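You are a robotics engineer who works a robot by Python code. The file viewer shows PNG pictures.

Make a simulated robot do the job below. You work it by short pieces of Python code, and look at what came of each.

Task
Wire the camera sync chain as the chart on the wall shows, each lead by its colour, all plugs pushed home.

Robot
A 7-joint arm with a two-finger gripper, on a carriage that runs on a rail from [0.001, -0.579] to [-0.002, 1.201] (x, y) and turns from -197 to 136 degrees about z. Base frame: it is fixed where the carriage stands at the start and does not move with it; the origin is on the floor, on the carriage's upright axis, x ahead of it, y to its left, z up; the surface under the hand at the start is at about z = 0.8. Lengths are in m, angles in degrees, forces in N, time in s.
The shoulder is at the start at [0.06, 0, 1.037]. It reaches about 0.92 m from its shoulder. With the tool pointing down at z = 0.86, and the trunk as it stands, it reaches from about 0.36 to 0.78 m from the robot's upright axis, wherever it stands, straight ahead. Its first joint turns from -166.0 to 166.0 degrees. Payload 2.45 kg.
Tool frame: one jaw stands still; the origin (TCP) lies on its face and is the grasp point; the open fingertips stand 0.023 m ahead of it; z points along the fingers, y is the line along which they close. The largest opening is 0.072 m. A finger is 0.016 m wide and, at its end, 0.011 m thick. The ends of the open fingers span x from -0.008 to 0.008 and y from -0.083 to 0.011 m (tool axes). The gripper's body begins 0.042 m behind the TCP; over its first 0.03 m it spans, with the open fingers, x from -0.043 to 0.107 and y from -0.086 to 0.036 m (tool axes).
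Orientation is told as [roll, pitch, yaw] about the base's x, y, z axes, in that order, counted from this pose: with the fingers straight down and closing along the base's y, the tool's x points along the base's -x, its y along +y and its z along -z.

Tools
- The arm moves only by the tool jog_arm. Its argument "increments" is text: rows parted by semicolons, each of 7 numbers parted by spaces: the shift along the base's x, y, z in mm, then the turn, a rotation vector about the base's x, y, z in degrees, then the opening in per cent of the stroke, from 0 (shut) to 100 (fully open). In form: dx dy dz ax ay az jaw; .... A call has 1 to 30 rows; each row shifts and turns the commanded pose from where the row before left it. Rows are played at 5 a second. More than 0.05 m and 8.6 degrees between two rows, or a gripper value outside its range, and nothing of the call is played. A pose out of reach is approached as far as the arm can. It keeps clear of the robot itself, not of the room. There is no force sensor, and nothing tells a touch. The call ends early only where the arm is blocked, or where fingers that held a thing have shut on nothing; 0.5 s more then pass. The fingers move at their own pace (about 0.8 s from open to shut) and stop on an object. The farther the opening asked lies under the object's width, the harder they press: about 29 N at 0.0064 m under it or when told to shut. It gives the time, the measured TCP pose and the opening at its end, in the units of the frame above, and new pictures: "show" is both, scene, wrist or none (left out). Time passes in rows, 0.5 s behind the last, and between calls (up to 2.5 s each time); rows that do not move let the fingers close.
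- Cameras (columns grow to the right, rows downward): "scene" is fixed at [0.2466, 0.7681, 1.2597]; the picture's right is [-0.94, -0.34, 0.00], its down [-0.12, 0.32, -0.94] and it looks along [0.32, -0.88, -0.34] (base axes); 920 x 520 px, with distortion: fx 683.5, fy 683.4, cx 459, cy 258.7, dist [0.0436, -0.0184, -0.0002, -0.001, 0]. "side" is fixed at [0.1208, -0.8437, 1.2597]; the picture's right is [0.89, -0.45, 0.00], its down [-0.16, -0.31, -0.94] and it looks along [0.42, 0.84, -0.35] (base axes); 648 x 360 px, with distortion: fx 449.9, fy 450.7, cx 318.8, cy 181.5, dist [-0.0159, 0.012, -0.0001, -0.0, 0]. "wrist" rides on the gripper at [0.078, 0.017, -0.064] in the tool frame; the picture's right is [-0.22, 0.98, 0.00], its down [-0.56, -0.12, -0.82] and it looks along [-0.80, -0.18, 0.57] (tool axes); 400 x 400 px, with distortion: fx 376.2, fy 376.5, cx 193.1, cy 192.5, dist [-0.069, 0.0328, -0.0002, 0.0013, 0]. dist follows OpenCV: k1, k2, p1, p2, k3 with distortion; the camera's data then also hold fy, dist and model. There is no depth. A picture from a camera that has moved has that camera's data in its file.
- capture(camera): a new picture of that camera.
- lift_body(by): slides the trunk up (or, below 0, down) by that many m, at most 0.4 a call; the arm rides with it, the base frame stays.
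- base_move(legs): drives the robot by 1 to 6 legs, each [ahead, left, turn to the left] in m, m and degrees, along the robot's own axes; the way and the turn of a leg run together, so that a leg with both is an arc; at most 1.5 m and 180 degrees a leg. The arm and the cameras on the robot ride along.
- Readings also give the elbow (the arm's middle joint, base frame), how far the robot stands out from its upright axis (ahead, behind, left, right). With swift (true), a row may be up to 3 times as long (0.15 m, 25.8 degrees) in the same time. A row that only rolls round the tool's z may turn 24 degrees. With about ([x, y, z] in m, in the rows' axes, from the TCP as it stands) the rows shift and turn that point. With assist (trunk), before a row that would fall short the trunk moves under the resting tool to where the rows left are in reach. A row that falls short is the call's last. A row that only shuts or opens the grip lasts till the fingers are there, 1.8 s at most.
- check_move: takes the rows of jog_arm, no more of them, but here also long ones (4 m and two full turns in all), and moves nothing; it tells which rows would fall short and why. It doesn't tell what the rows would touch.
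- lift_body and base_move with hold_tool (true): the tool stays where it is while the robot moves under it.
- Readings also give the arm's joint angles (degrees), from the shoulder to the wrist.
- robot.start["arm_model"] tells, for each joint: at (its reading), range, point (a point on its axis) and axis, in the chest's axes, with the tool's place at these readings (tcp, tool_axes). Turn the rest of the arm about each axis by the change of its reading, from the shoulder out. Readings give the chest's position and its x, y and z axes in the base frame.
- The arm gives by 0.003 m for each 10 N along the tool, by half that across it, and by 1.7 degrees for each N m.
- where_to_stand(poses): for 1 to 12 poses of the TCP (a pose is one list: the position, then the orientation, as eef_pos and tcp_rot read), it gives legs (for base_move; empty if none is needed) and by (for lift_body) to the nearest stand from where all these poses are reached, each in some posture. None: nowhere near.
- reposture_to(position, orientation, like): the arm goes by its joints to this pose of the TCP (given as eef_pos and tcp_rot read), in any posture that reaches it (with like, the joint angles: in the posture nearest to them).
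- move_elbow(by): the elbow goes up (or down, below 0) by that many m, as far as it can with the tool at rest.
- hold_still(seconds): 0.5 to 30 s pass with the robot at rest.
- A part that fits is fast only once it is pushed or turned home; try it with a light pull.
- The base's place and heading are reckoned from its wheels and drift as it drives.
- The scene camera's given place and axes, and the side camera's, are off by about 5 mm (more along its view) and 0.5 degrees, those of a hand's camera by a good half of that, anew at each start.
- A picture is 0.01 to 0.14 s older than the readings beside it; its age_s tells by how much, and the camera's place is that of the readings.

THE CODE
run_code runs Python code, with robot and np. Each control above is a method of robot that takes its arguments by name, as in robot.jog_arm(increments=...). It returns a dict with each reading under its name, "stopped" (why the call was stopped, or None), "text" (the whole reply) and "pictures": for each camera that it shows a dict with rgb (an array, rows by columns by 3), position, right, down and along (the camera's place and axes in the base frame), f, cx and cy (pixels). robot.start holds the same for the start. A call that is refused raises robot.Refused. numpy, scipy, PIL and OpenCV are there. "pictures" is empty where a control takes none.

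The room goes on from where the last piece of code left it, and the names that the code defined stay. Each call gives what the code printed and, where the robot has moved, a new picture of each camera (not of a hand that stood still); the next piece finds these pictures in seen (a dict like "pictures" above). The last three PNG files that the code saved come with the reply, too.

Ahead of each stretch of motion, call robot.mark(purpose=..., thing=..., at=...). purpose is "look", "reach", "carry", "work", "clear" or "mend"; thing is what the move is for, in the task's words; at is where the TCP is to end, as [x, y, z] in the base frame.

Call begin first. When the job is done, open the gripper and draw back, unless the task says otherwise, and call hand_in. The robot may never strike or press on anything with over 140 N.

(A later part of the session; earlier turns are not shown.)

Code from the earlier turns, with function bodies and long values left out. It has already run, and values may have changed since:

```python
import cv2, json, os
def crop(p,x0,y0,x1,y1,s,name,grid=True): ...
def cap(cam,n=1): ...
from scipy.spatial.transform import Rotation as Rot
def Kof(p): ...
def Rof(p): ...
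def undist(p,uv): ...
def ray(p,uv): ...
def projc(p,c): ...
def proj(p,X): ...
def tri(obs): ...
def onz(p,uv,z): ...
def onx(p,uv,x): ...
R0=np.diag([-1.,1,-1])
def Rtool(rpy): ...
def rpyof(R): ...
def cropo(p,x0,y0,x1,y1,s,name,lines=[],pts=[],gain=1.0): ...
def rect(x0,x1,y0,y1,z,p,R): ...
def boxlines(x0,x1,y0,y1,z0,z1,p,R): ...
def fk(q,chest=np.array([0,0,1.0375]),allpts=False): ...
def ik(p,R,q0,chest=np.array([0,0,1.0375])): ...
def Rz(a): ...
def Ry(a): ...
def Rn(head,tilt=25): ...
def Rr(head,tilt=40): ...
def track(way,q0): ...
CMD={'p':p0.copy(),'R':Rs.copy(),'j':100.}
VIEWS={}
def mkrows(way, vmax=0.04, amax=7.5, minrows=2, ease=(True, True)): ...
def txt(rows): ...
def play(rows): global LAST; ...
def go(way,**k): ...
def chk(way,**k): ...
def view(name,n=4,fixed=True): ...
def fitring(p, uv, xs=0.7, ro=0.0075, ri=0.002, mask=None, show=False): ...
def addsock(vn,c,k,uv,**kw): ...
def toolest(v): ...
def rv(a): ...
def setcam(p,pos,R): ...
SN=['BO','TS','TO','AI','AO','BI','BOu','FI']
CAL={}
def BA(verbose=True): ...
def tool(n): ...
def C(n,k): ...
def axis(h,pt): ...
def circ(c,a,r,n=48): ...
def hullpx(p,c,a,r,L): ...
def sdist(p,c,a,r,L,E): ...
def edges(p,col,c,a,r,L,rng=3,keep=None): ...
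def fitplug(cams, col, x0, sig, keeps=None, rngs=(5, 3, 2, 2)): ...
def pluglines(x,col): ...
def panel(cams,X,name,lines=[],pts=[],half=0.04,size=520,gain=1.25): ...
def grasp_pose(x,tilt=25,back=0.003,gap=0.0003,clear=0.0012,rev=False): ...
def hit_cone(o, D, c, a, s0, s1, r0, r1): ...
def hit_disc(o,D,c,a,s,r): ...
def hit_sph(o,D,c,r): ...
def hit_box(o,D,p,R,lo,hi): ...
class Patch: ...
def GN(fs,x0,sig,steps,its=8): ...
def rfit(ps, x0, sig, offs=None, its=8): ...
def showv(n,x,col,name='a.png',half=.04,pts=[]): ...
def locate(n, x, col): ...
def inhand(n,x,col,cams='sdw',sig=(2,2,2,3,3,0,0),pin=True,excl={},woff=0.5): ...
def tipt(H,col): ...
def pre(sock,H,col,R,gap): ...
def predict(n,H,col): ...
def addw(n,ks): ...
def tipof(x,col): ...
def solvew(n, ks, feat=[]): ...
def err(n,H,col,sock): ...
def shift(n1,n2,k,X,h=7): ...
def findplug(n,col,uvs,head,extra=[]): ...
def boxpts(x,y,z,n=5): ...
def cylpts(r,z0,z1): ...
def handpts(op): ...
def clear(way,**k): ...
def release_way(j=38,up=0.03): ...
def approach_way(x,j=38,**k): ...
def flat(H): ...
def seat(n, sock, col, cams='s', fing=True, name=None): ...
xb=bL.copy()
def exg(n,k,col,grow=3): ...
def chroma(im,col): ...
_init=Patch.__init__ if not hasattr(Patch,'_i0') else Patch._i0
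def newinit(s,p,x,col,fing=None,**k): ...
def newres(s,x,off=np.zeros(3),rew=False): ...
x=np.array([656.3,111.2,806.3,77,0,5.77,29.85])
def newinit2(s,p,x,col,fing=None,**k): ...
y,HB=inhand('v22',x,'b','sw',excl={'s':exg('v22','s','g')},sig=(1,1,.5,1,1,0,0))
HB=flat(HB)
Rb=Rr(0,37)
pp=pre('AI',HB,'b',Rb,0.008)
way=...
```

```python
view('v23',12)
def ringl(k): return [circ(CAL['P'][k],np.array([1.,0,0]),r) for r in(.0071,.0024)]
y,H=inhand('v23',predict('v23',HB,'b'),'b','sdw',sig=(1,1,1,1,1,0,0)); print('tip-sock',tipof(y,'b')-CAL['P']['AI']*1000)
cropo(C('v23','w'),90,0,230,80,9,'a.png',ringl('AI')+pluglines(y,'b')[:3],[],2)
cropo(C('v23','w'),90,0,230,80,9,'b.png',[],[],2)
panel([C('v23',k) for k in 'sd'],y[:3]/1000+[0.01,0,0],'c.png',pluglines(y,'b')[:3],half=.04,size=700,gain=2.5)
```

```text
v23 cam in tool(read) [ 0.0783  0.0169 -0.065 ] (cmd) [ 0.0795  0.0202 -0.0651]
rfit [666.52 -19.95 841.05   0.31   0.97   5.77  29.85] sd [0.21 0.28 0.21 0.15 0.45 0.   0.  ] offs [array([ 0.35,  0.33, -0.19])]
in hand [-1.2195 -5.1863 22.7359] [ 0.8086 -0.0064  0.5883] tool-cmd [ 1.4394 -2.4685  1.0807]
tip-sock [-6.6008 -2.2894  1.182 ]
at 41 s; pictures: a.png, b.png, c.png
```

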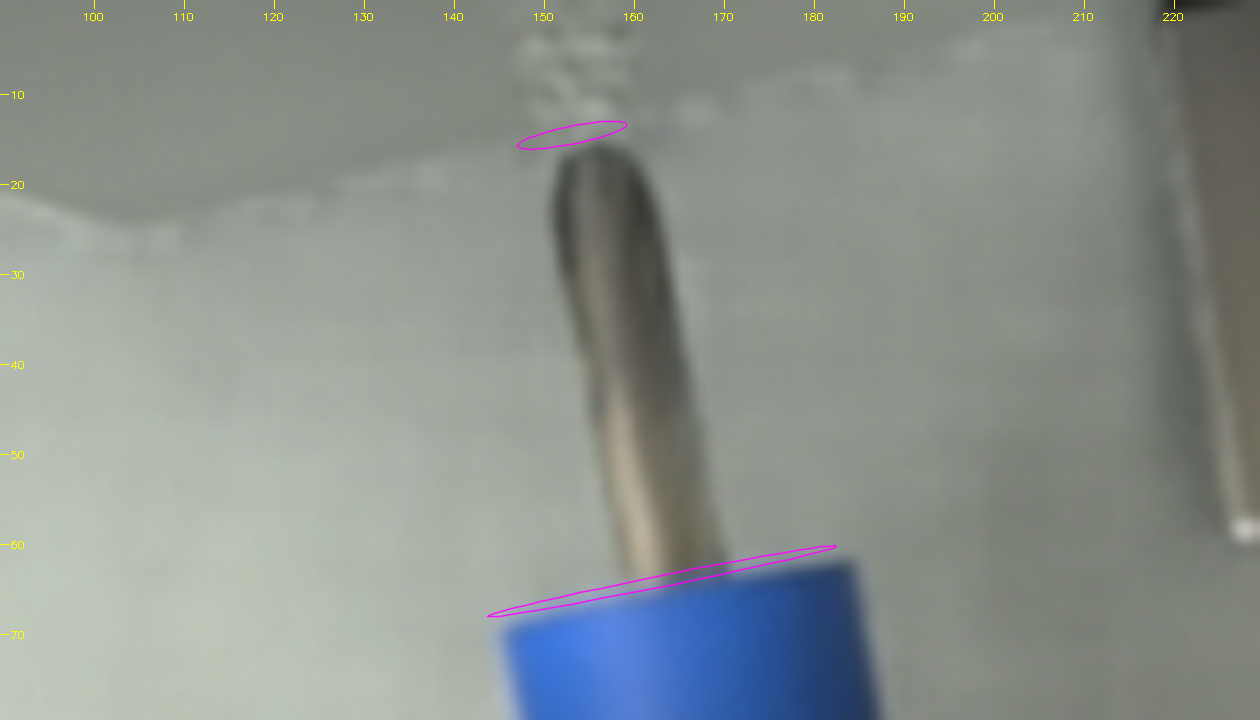

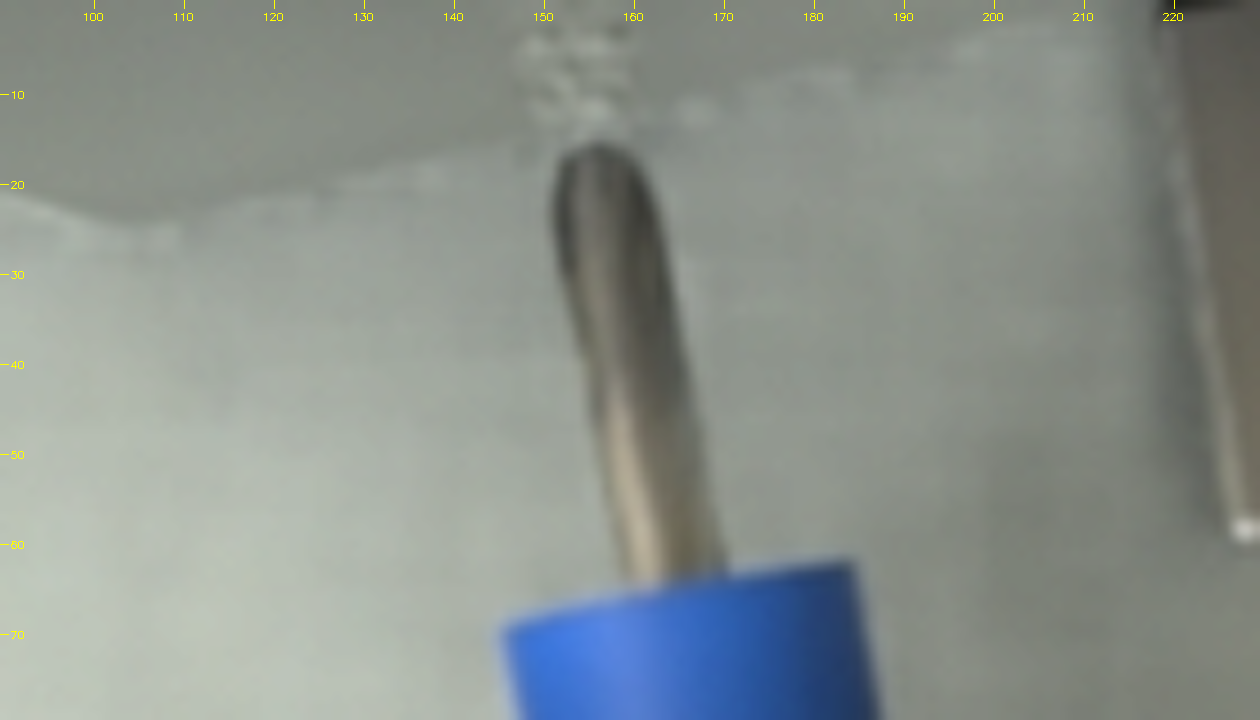

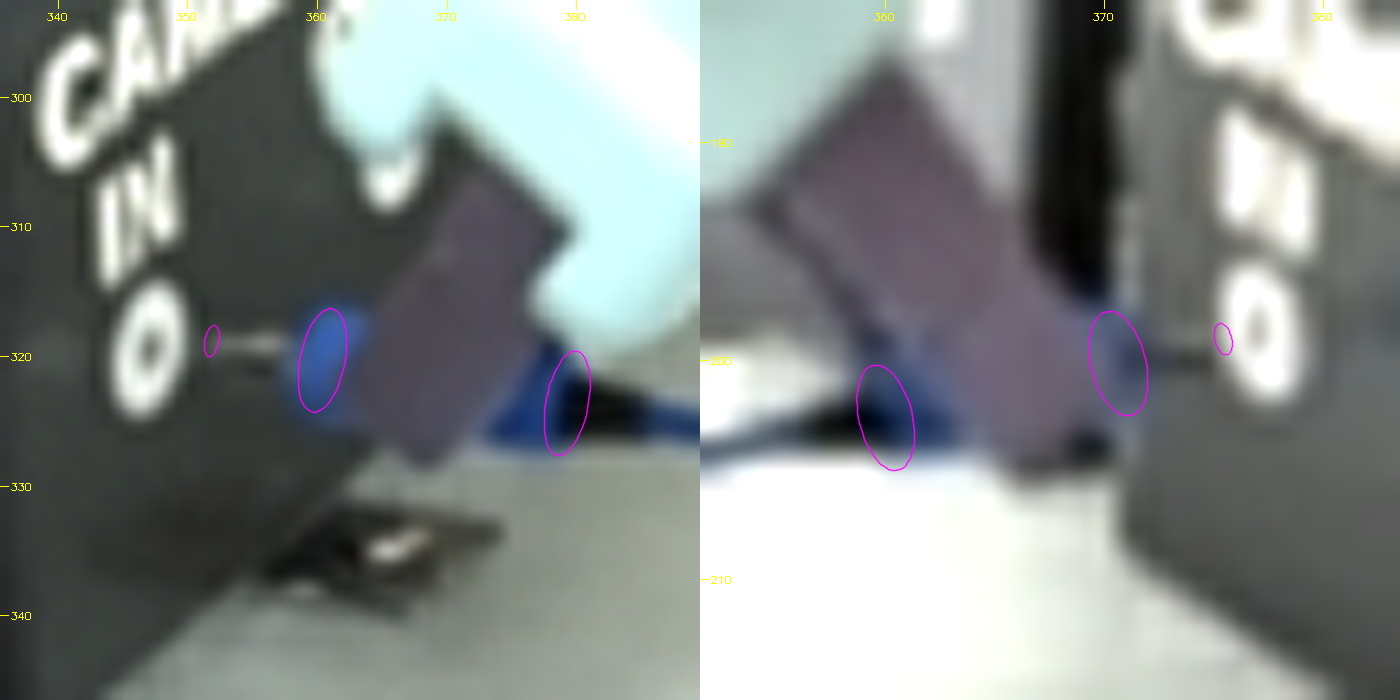

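```python
crop(np.clip(VIEWS['v23']['w']['rgbf']*2,0,255).astype(np.uint8),205,0,305,70,12,'a.png')
for z in(.801,.802,.803):
    A=[onz(C('v23','w'),u,z) for u in[(226.8,59.6),(288.6,48)]]; print(A,np.mean(A,0))
print(onz(C('v23','w'),(254.3,26.6),.8045),(CAL['P']['AI']+CAL['P']['AO'])/2)
print([onz(C('v1','w'),u,.802) for u in[(150,62.5),(173.3,65.5)]])
print(tri([(C('v1','w'),(150,62.5)),(C('v23','w'),(288.6,48)),(C('v13','w'),(119.7,88.5))]),tri([(C('v1','w'),(173.3,65.5)),(C('v23','w'),(226.8,59.6)),(C('v13','w'),(135.5,76))]))
```

```text
[array([ 0.6803, -0.0365,  0.801 ]), array([ 0.6803, -0.0601,  0.801 ])] [ 0.6803 -0.0483  0.801 ]
[array([ 0.6803, -0.0366,  0.802 ]), array([ 0.6803, -0.0599,  0.802 ])] [ 0.6803 -0.0483  0.802 ]
[array([ 0.6803, -0.0366,  0.803 ]), array([ 0.6803, -0.0598,  0.803 ])] [ 0.6803 -0.0482  0.803 ]
[ 0.6899 -0.0484  0.8045] [ 0.7018 -0.0475  0.8403]
[array([ 0.6804, -0.059 ,  0.802 ]), array([ 0.6804, -0.036 ,  0.802 ])]
(array([ 0.681 , -0.0592,  0.8011]), [array([-0.3, -0.3]), array([-2.4, -1.5]), array([-1. ,  0.4])]) (array([ 0.6803, -0.0363,  0.8022]), [array([-0.3,  0. ]), array([-0.9,  0. ]), array([-0.2, -0. ])])
at 41 s; pictures: a.png
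```

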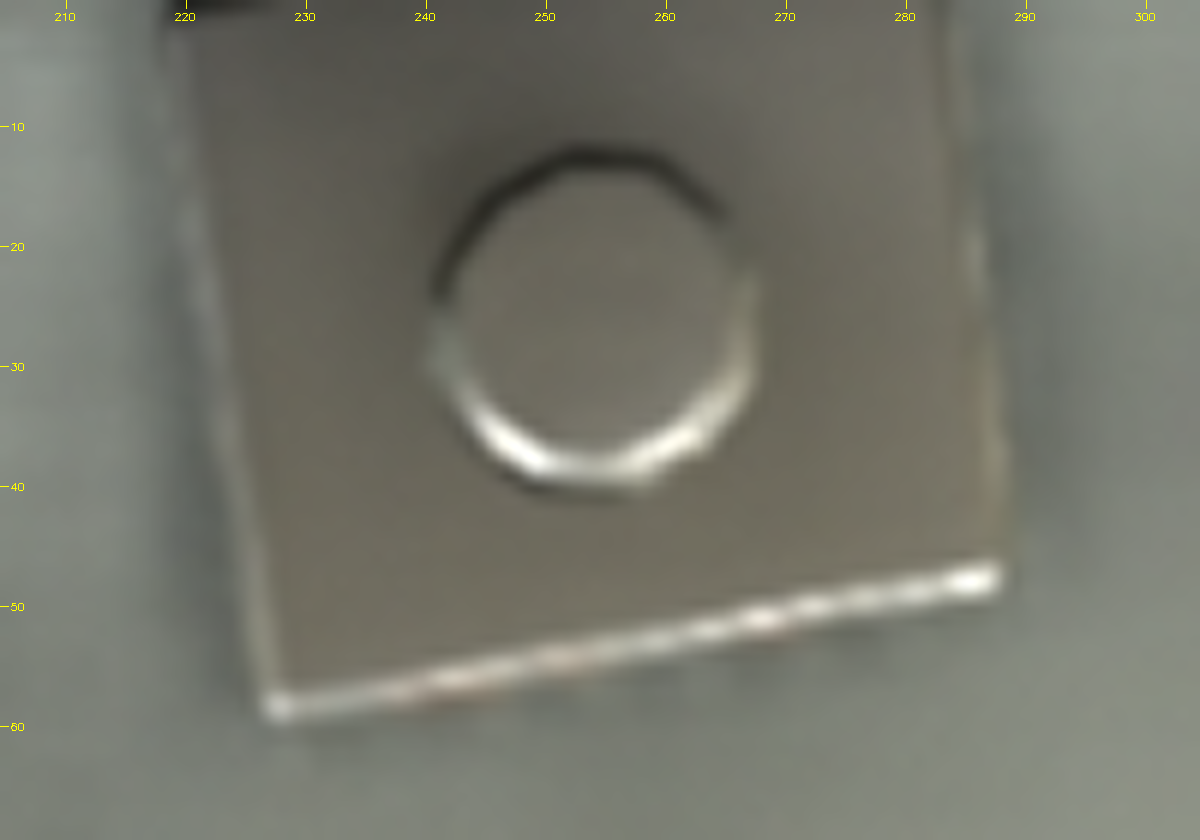

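```python
print(onz(C('v23','w'),(156.3,16),.841))
robot.mark(purpose='work',thing='blue lead plug into CAMERA A IN',at=(CMD['p']+[0.021,0.002,0]).tolist())
play([[2.2,1.2,-0.3,0,0,0,0],[2.3,0.9,-0.2,0,0,0,0]]); view('v24',10); e=err('v24',HB,'b','AI')
y,H=inhand('v24',predict('v24',HB,'b'),'b','sdw',sig=(1,1,1,1,1,0,0),pin=False); print('tip-sock',tipof(y,'b')-CAL['P']['AI']*1000)
cropo(C('v24','w'),110,0,310,85,7,'a.png',ringl('AI'),[],2)
panel([C('v24',k) for k in 'sd'],y[:3]/1000+[0.01,0,0],'c.png',pluglines(y,'b')[:3],half=.04,size=700,gain=2)
```

```text
[ 0.6946 -0.0205  0.841 ]
t 41.8 rows 2 stop None cmd [ 0.6569 -0.0206  0.8583] err mm [ 0.9 -2.1  1.1] rot err [ 0.16 -0.   -0.08] open 0.0102 q [-33.9, 63.7, -54.9, 109.0, 108.7, 49.5, 71.1]
v24 cam in tool(read) [ 0.0769  0.0184 -0.0641] (cmd) [ 0.0782  0.0208 -0.0643]
plug [670.77 -18.   840.19  -0.     0.54   5.77  29.85] tip-sock [-2.35 -0.5   0.11]
rfit [670.92 -17.83 840.16   0.42   1.07   5.77  29.85] sd [0.23 0.28 0.22 0.15 0.45 0.   0.  ] offs [array([ 0.19,  0.19, -0.02])]
in hand [-1.1341 -5.1644 22.6385] [ 0.8093 -0.0074  0.5873] tool-cmd [ 1.32   -2.4629  0.5511]
tip-sock [-2.2088 -0.1225  0.3393]
at 42 s; pictures: scene, wrist, side, a.png, c.png
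```

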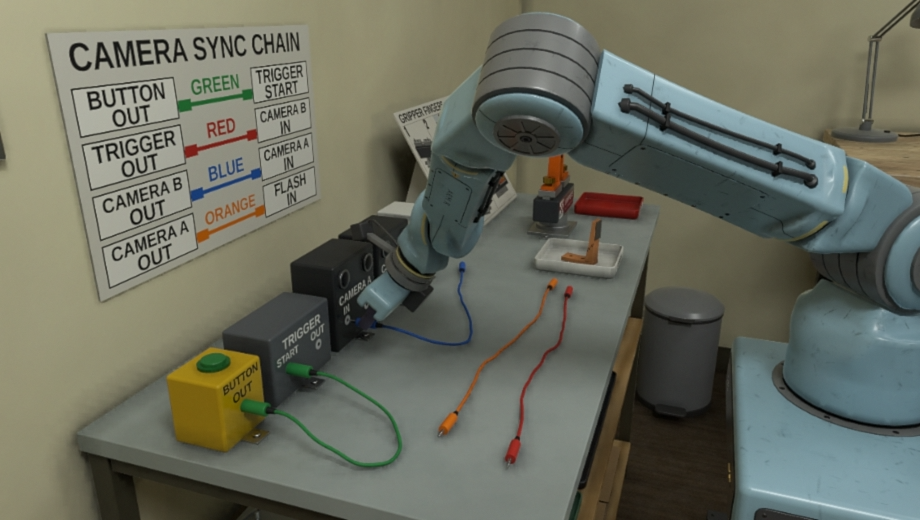

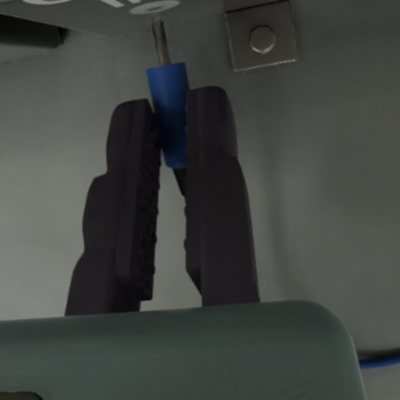

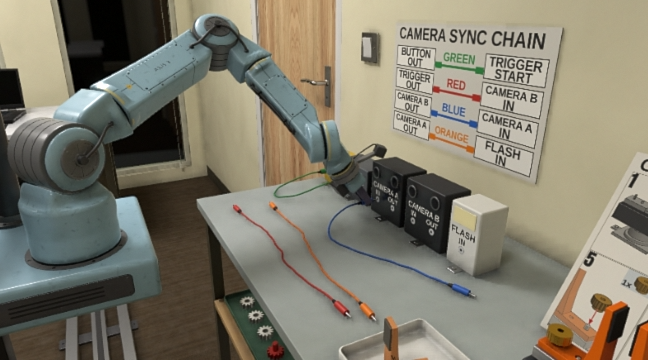

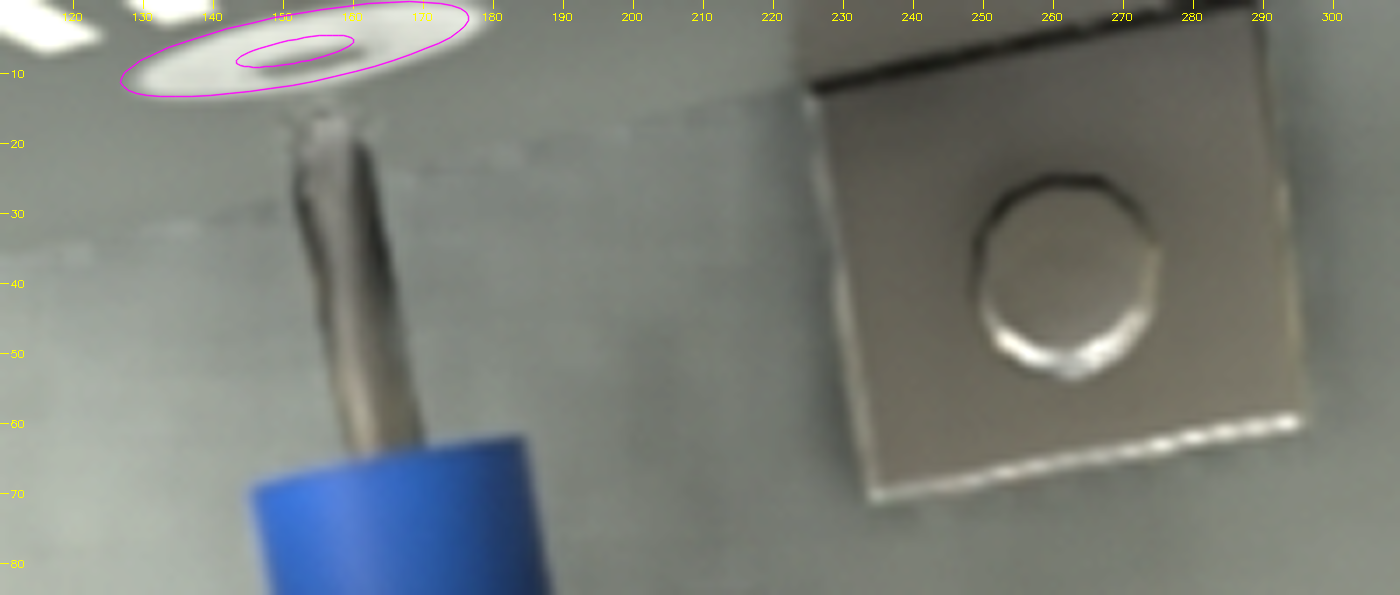

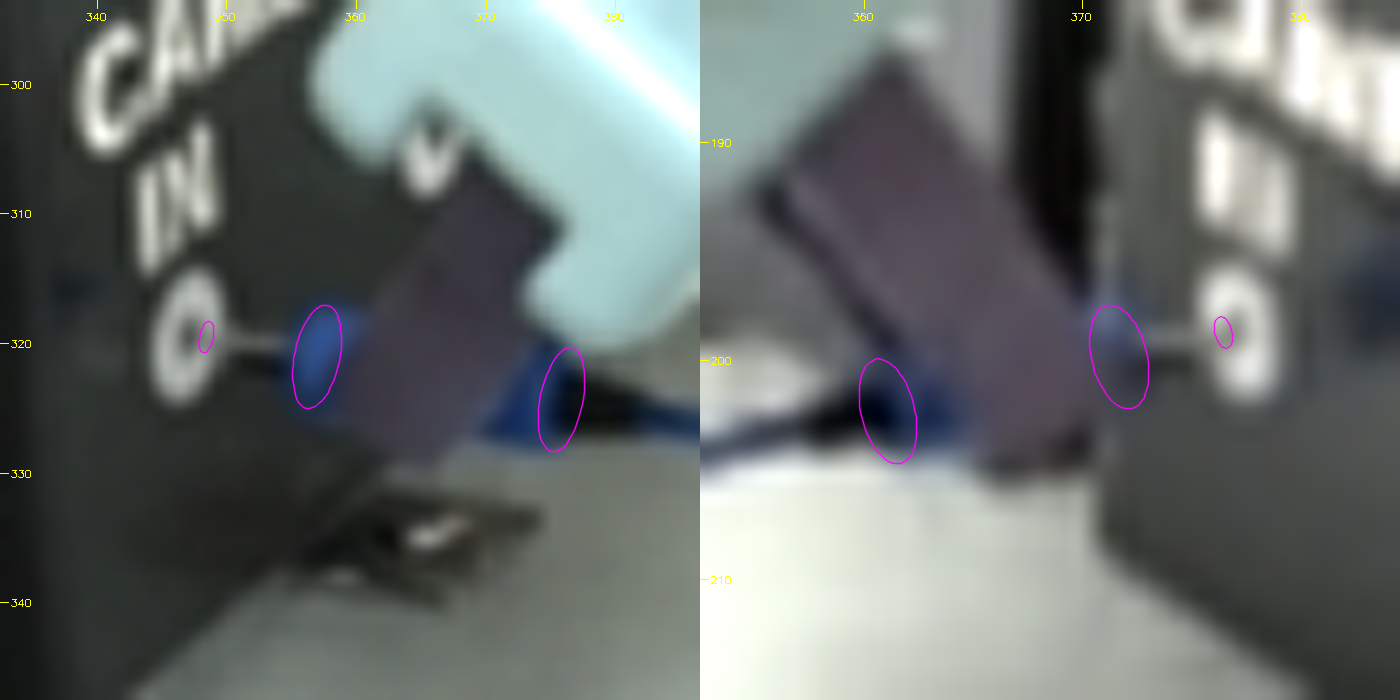

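```python
play([[2.5,0.15,0.25,0,0,0,0],[3,0,0,0,0,0,0],[3,0,0,0,0,0,0]]); view('v25'); e=err('v25',HB,'b','AI')
cropo(C('v25','w'),110,0,310,185,5,'a.png',[],[],2)
```

```text
t 42.8 rows 3 stop None cmd [ 0.6654 -0.0204  0.8586] err mm [ 0.2 -2.9  0.5] rot err [0.08 0.1  0.06] open 0.0102 q [-33.3, 63.8, -54.5, 107.3, 107.6, 48.5, 73.0]
v25 cam in tool(read) [ 0.0787  0.018  -0.0634] (cmd) [ 0.0793  0.021  -0.0635]
plug [679.08 -18.23 840.28   0.01   0.41   5.77  29.85] tip-sock [ 5.96 -0.72  0.14]
at 43 s; pictures: scene, wrist, side, a.png
```

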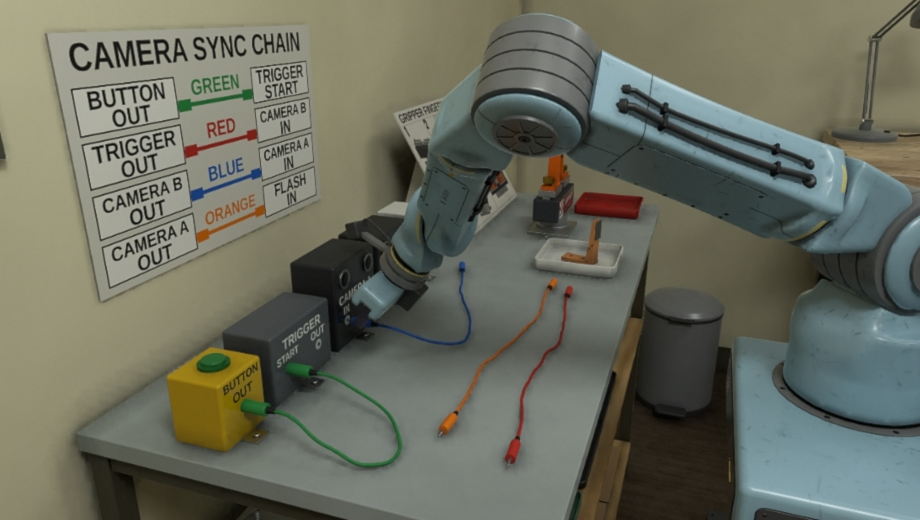

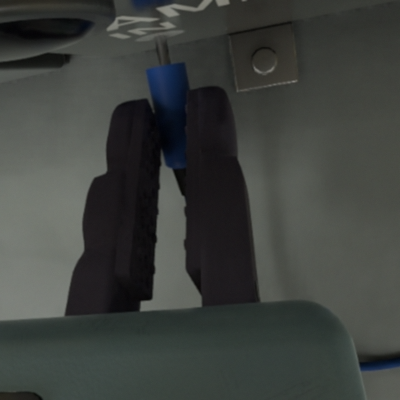

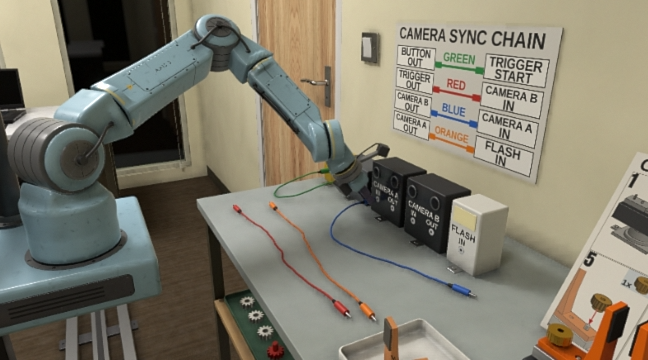

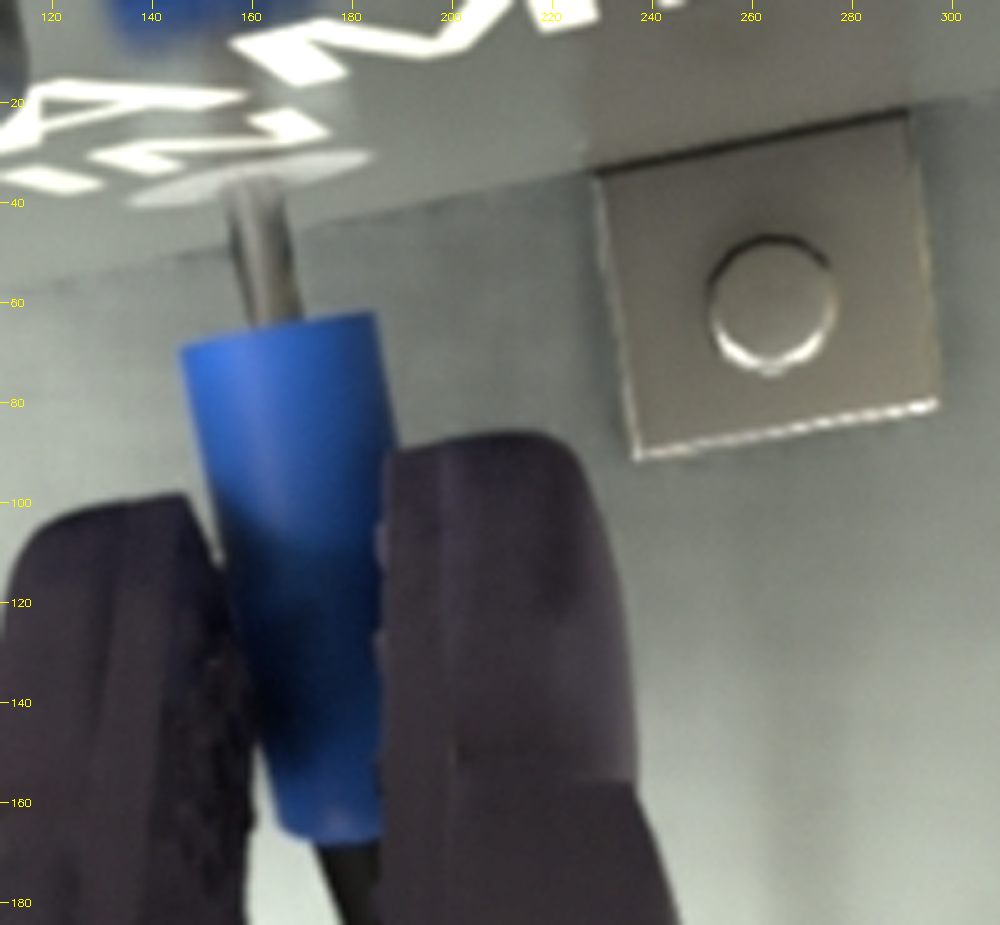

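```python
play([[4,0,0,0,0,0,0],[4,0,0,0,0,0,0],[3,0,0,0,0,0,0],[2,0,0,0,0,0,0]]); view('v26'); e=err('v26',HB,'b','AI')
cropo(C('v26','w'),110,0,310,185,5,'a.png',[],[],2); seat('v26','AI','b',name='b.png')
```

```text
t 43.7 rows 4 stop None cmd [ 0.6784 -0.0204  0.8586] err mm [-4.4 -1.8  1. ] rot err [-0.   0.4  0. ] open 0.0102 q [-32.6, 64.1, -54.1, 105.2, 105.8, 47.4, 75.5]
v26 cam in tool(read) [ 0.0772  0.0182 -0.064 ] (cmd) [ 0.0747  0.02   -0.0669]
plug [686.45 -17.83 839.93  -0.02   0.06   5.77  29.85] tip-sock [13.33 -0.34 -0.39]
rfit [685.78 -17.53 840.45   0.     0.7    5.77  29.85] sd [0.42 0.19 0.22 0.   0.76 0.   0.  ] offs []
AI s gap mm 1.04
at 44 s; pictures: scene, wrist, side, a.png, b.png
```

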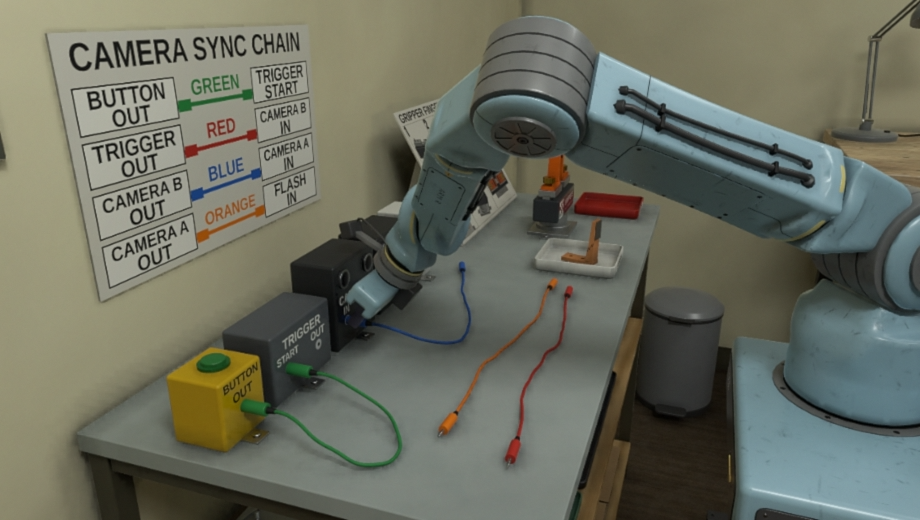

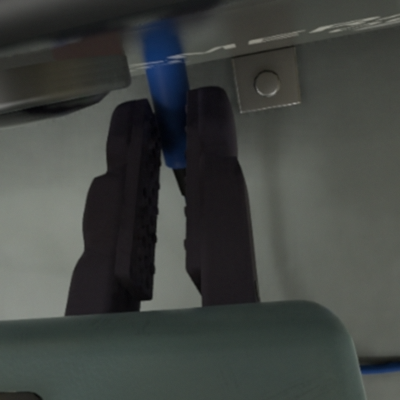

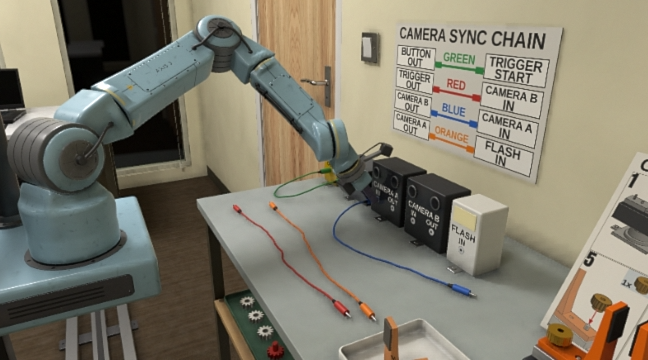

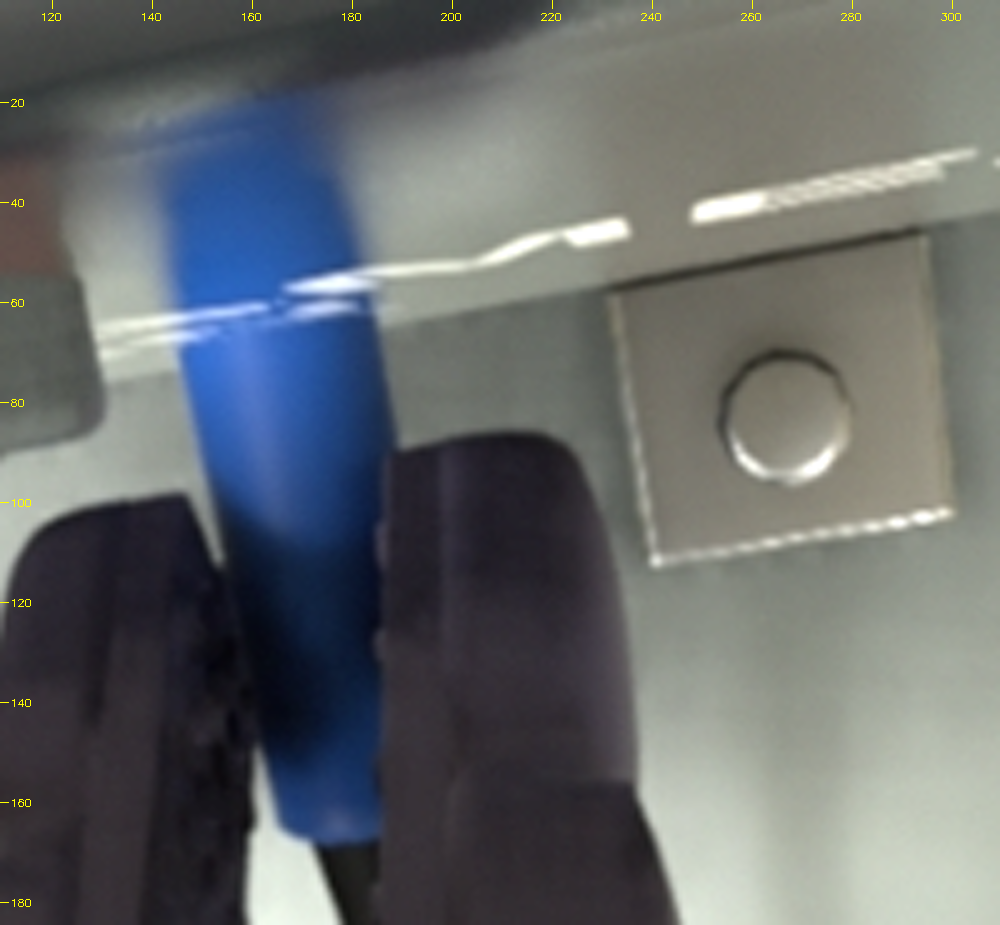

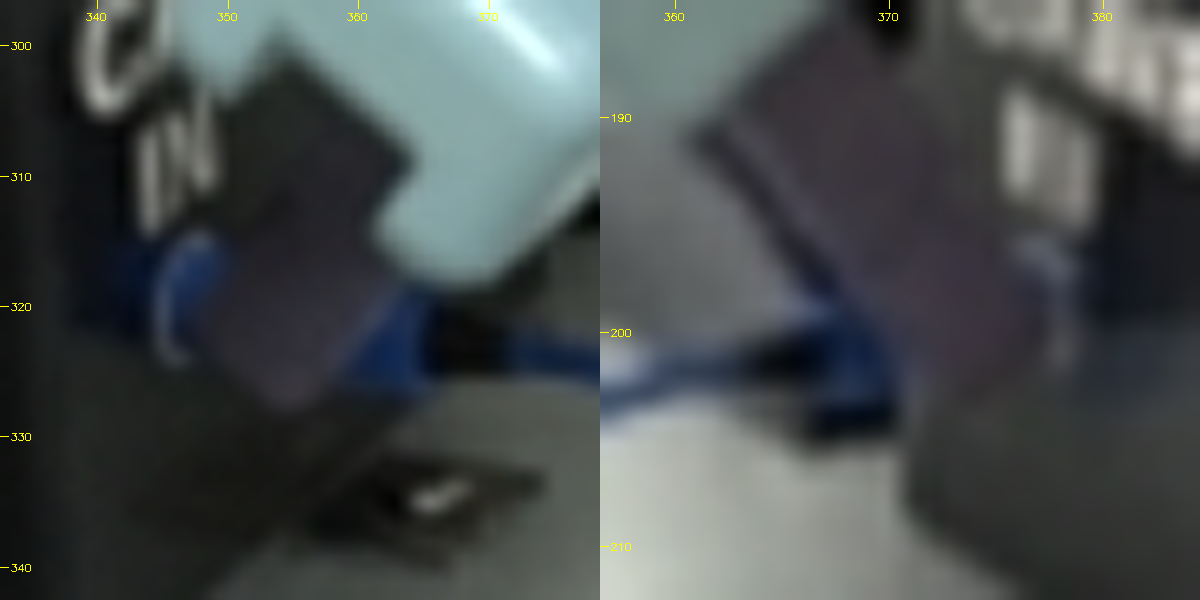

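```python
robot.mark(purpose='work',thing='light pull on blue plug in CAMERA A IN',at=(CMD['p']-[0.0065,0,0]).tolist())
play([[-3.5,0,0,0,0,0,0],[-3,0,0,0,0,0,0]]); view('v27',8); e=err('v27',HB,'b','AI')
print(shift('v26','v27','s',CAL['P']['AI']-[0.036,0,0],5))
cropo(C('v27','w'),110,20,310,120,5,'b.png',[],[],2)
bR=findplug('v27','b',{'s':(462,267.5),'d':(461,290)},-75)
showv('v27',bR,'b',half=.05)
```

```text
t 44.4 rows 2 stop None cmd [ 0.6719 -0.0204  0.8586] err mm [ 1.7 -1.6  0.5] rot err [-0.  -0.4 -0.2] open 0.0102 q [-33.0, 64.2, -54.4, 106.0, 107.9, 47.8, 73.9]
v27 cam in tool(read) [ 0.078   0.0177 -0.0637] (cmd) [ 0.0792  0.0194 -0.0637]
plug [686.9  -17.2  840.29  -0.26   0.93   5.77  29.85] tip-sock [13.78  0.18  0.41]
(0.09, array([-0.14,  0.47]))
rfit [ 648.3  -360.32  806.42  -67.86    0.      5.77   29.85] sd [0.14 0.15 0.12 0.45 0.   0.   0.  ] offs []
rfit [ 648.29 -360.19  806.49  -67.87    0.      5.77   29.85] sd [0.15 0.16 0.13 0.47 0.   0.   0.  ] offs []
at 44 s; pictures: scene, wrist, side, b.png, a.png
```

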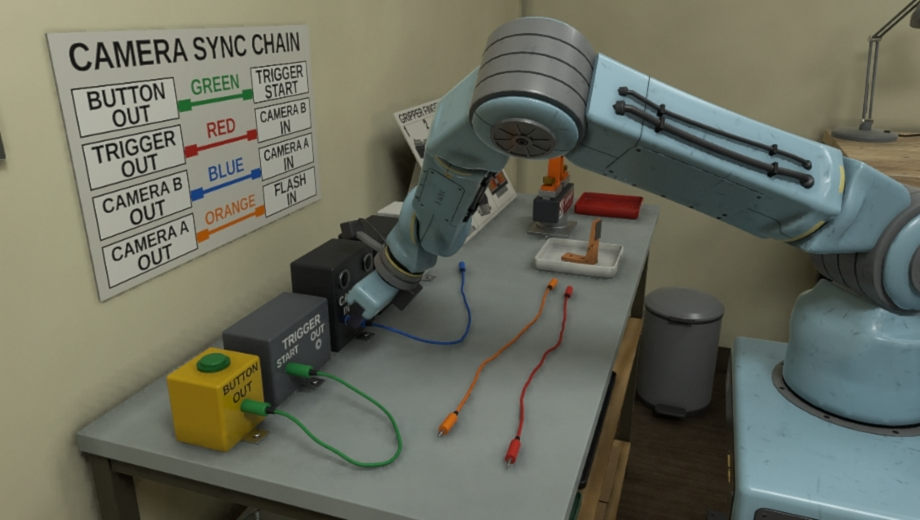

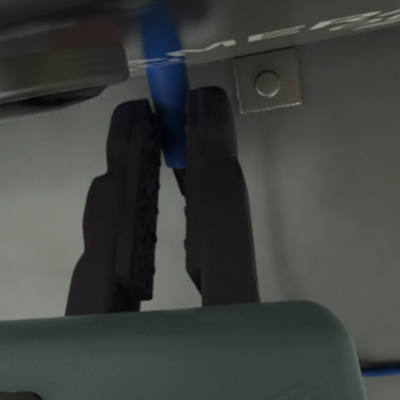

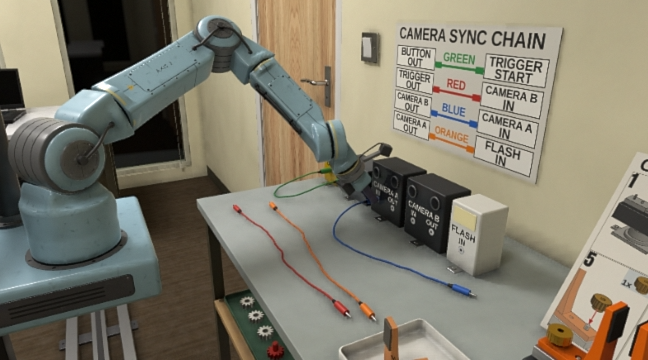

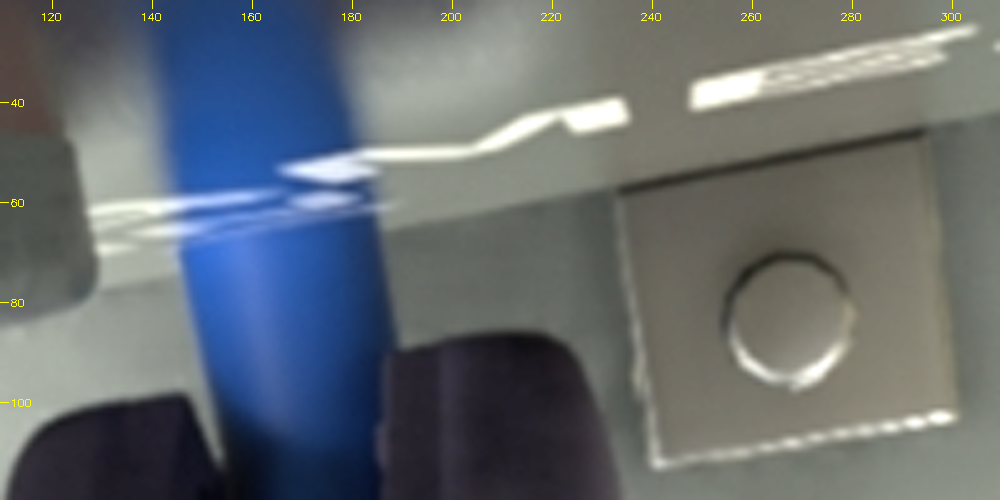

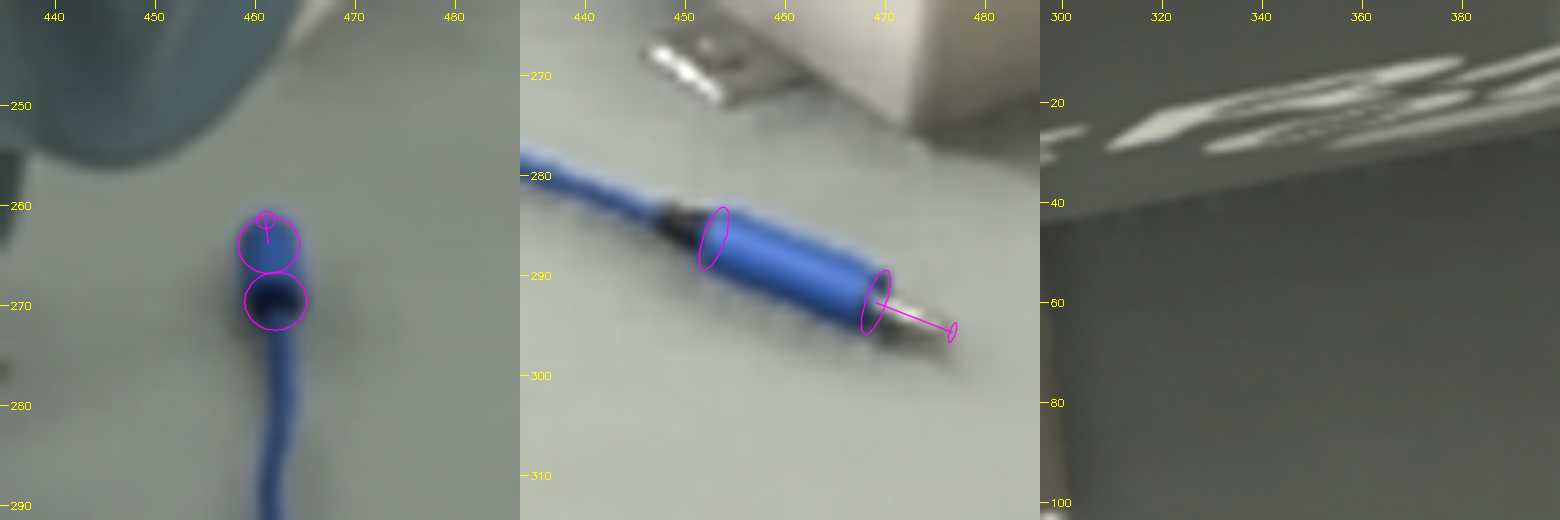

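```python
GK=dict(tilt=25,back=0.001,clear=0.001)
w1=release_way(34); w1[1]=(CMD['p']+[-0.024,-0.003,0.028],CMD['R'],34,0.025)
w2=[([.615,-.17,.90],Rz(-120)@R0,34)]
Rg=grasp_pose(bR,**GK)[1]; w2=[([.618,-.17,.90],Rot.from_rotvec(0.5*Rot.from_matrix(Rg@CMD['R'].T).as_rotvec()).as_matrix()@CMD['R'],34)]
w3=approach_way(bR,34,**GK)
clear(w1+w2+w3); chk(w1+w2+w3)
robot.mark(purpose='clear',thing='blue plug in CAMERA A IN',at=w1[1][0].tolist())
play([[0,0,0,0,0,0,34]])
go(w1,ease=(True,False))
robot.mark(purpose='reach',thing='blue lead, other plug',at=grasp_pose(bR,**GK)[0].tolist())
go(w2+w3,ease=(False,True)); view('v28')
tp=locate('v28',bR,'b'); print('to go',(grasp_pose(bR,**GK)[0]-tp)*1000)
showv('v28',bR,'b'); seat('v28','AI','b',fing=False,name='b.png')
```

```text
clearance box,table mm {'fix': (9, 4.0), 'mov': (9, 4.0), 'body': (14, 56.1), 'block': (28, 71.0), 'flange': (23, 80.6), 'wrist': (20, 115.9), 'cam': (20, 40.4)}
23 every row is in reach
t 44.9 rows 1 stop None cmd [ 0.6719 -0.0204  0.8586] err mm [-0.4 -2.7 -0.6] rot err [-0.24 -0.2  -0.38] open 0.0243 q [-33.2, 64.2, -54.4, 106.1, 107.7, 47.4, 74.3]
t 46.2 rows 4 stop None cmd [ 0.6479 -0.0234  0.8866] err mm [ 0.  -2.4  0.5] rot err [-0.08  0.   -0.16] open 0.0243 q [-34.7, 59.4, -55.8, 111.4, 105.7, 48.1, 72.0]
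t 50.4 rows 19 stop None cmd [ 0.6539 -0.3472  0.8287] err mm [ 1.8 -2.6 -0.6] rot err [-0.09 -0.04 -0.03] open 0.0243 q [0.9, 73.5, -52.6, 73.5, 44.1, 42.6, -0.7]
v28 cam in tool(read) [ 0.0791  0.0169 -0.0653] (cmd) [ 0.0766  0.0177 -0.0633]
rfit [ 647.91 -359.39  806.9   -67.87    0.      5.77   29.85] sd [0.03 0.14 0.07 0.   0.   0.   0.  ] offs []
tool [ 0.656  -0.35    0.8276] minus cmd [ 2.0948 -2.8658 -1.1294]
to go [-5.8     1.3587 -1.8706]
rfit [686.39 -17.57 840.62   0.     0.58   5.77  29.85] sd [0.17 0.17 0.12 0.   0.34 0.   0.  ] offs []
AI s gap mm 0.43
at 50 s; pictures: scene, wrist, side, a.png, b.png
```

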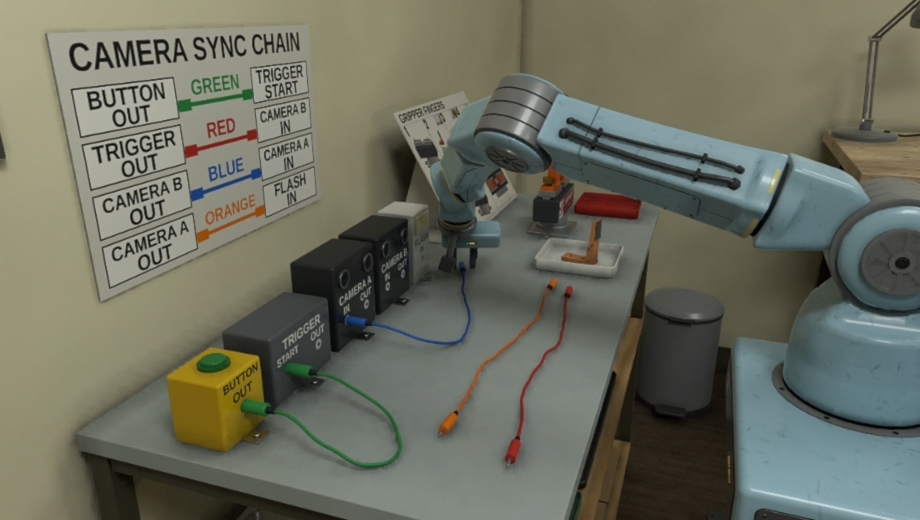

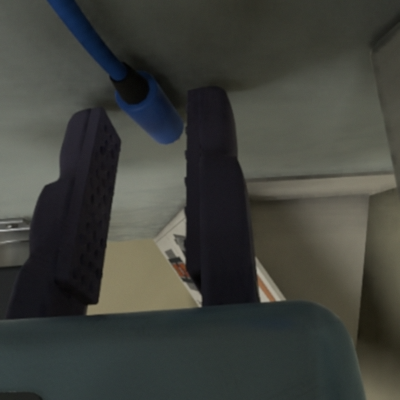

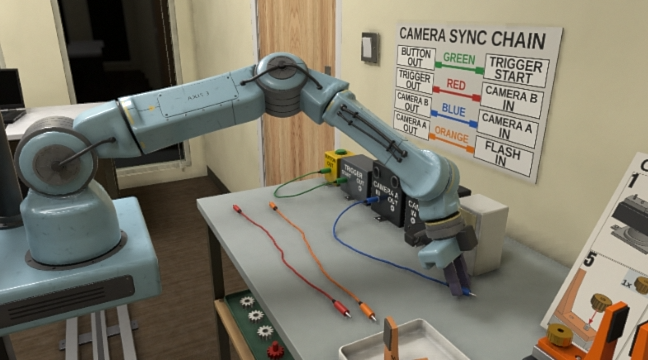

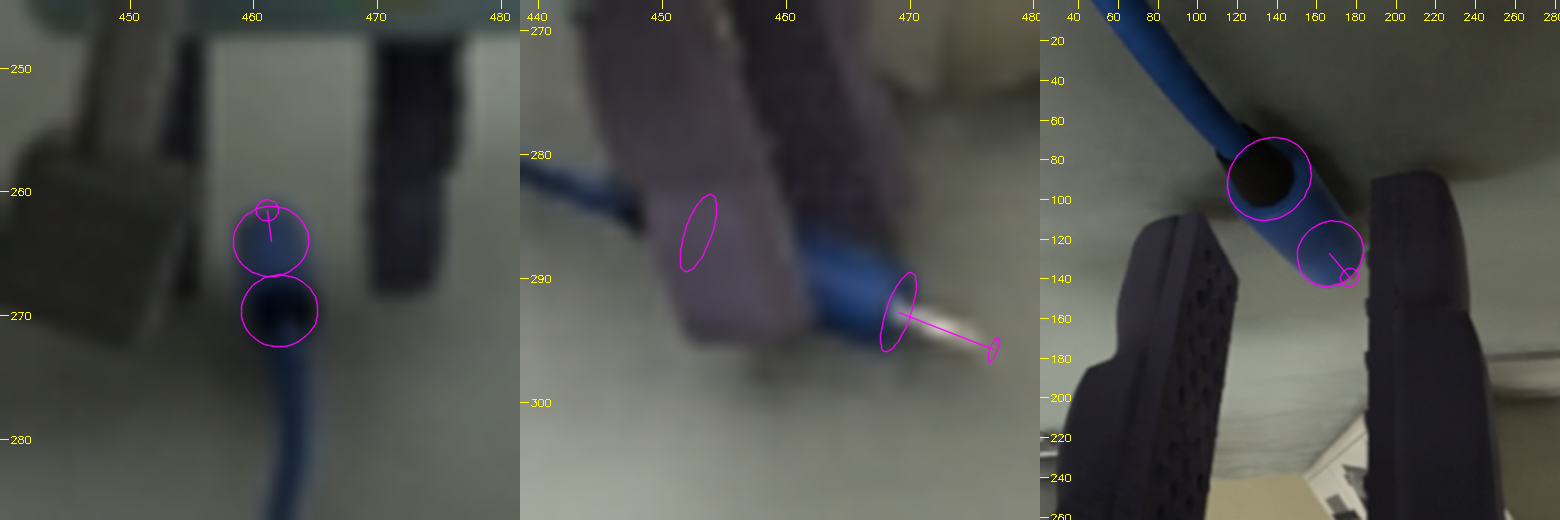

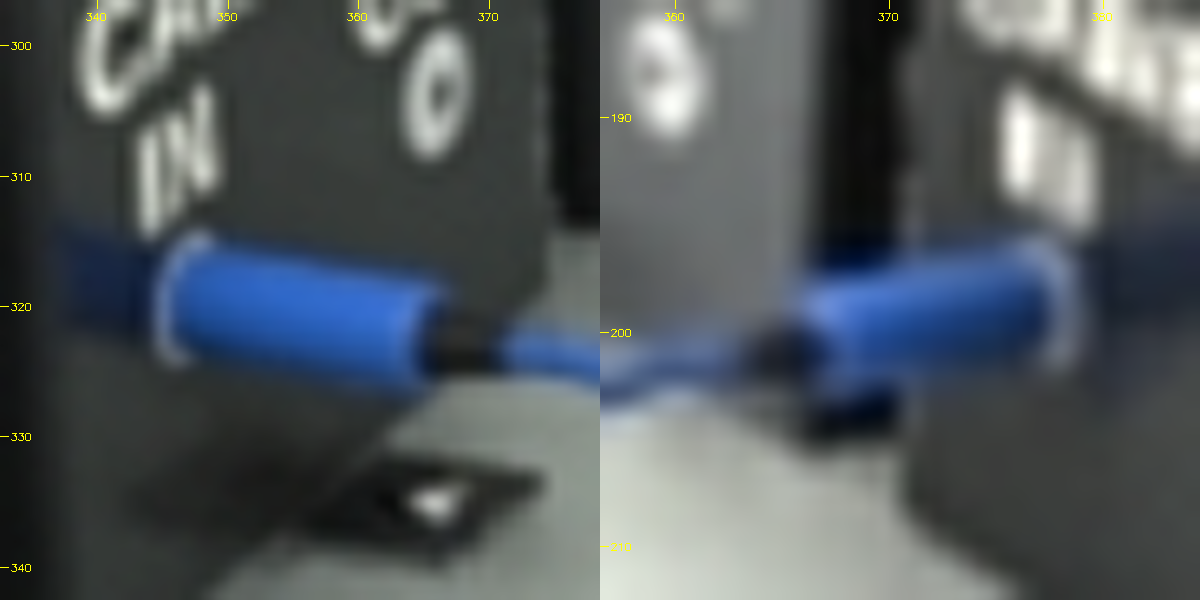

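```python
def closeon(d,j=34):
    d=np.array(d); play([list(d*0.55)+[0,0,0,j-4],list(d*0.45)+[0,0,0,j-11],[0,0,0,0,0,0,0]])
closeon([-5.6,1.0,-1.7]); view('v29')
y,HB=inhand('v29',bR,'b','sdw',sig=(1,1,.5,1,1,0,0)); HB=flat(HB)
showv('v29',y,'b',half=.03)
```

```text
t 51.8 rows 3 stop None cmd [ 0.6483 -0.3462  0.827 ] err mm [ 0.4 -1.8  0.8] rot err [-0.09 -0.04 -0.03] open 0.0104 q [0.7, 72.7, -51.9, 75.5, 44.9, 41.0, -1.6]
v29 cam in tool(read) [ 0.0787  0.0174 -0.0638] (cmd) [ 0.0767  0.0171 -0.0636]
rfit [ 648.18 -360.04  806.68  -69.37   -1.57    5.77   29.85] sd [0.27 0.32 0.21 0.17 0.19 0.   0.  ] offs [array([0.45, 0.13, 0.13])]
in hand [-1.05   -5.7181 23.2998] [-0.8932 -0.0247  0.4489] tool-cmd [ 1.1525 -1.6851  0.3061]
at 52 s; pictures: scene, wrist, side, a.png
```

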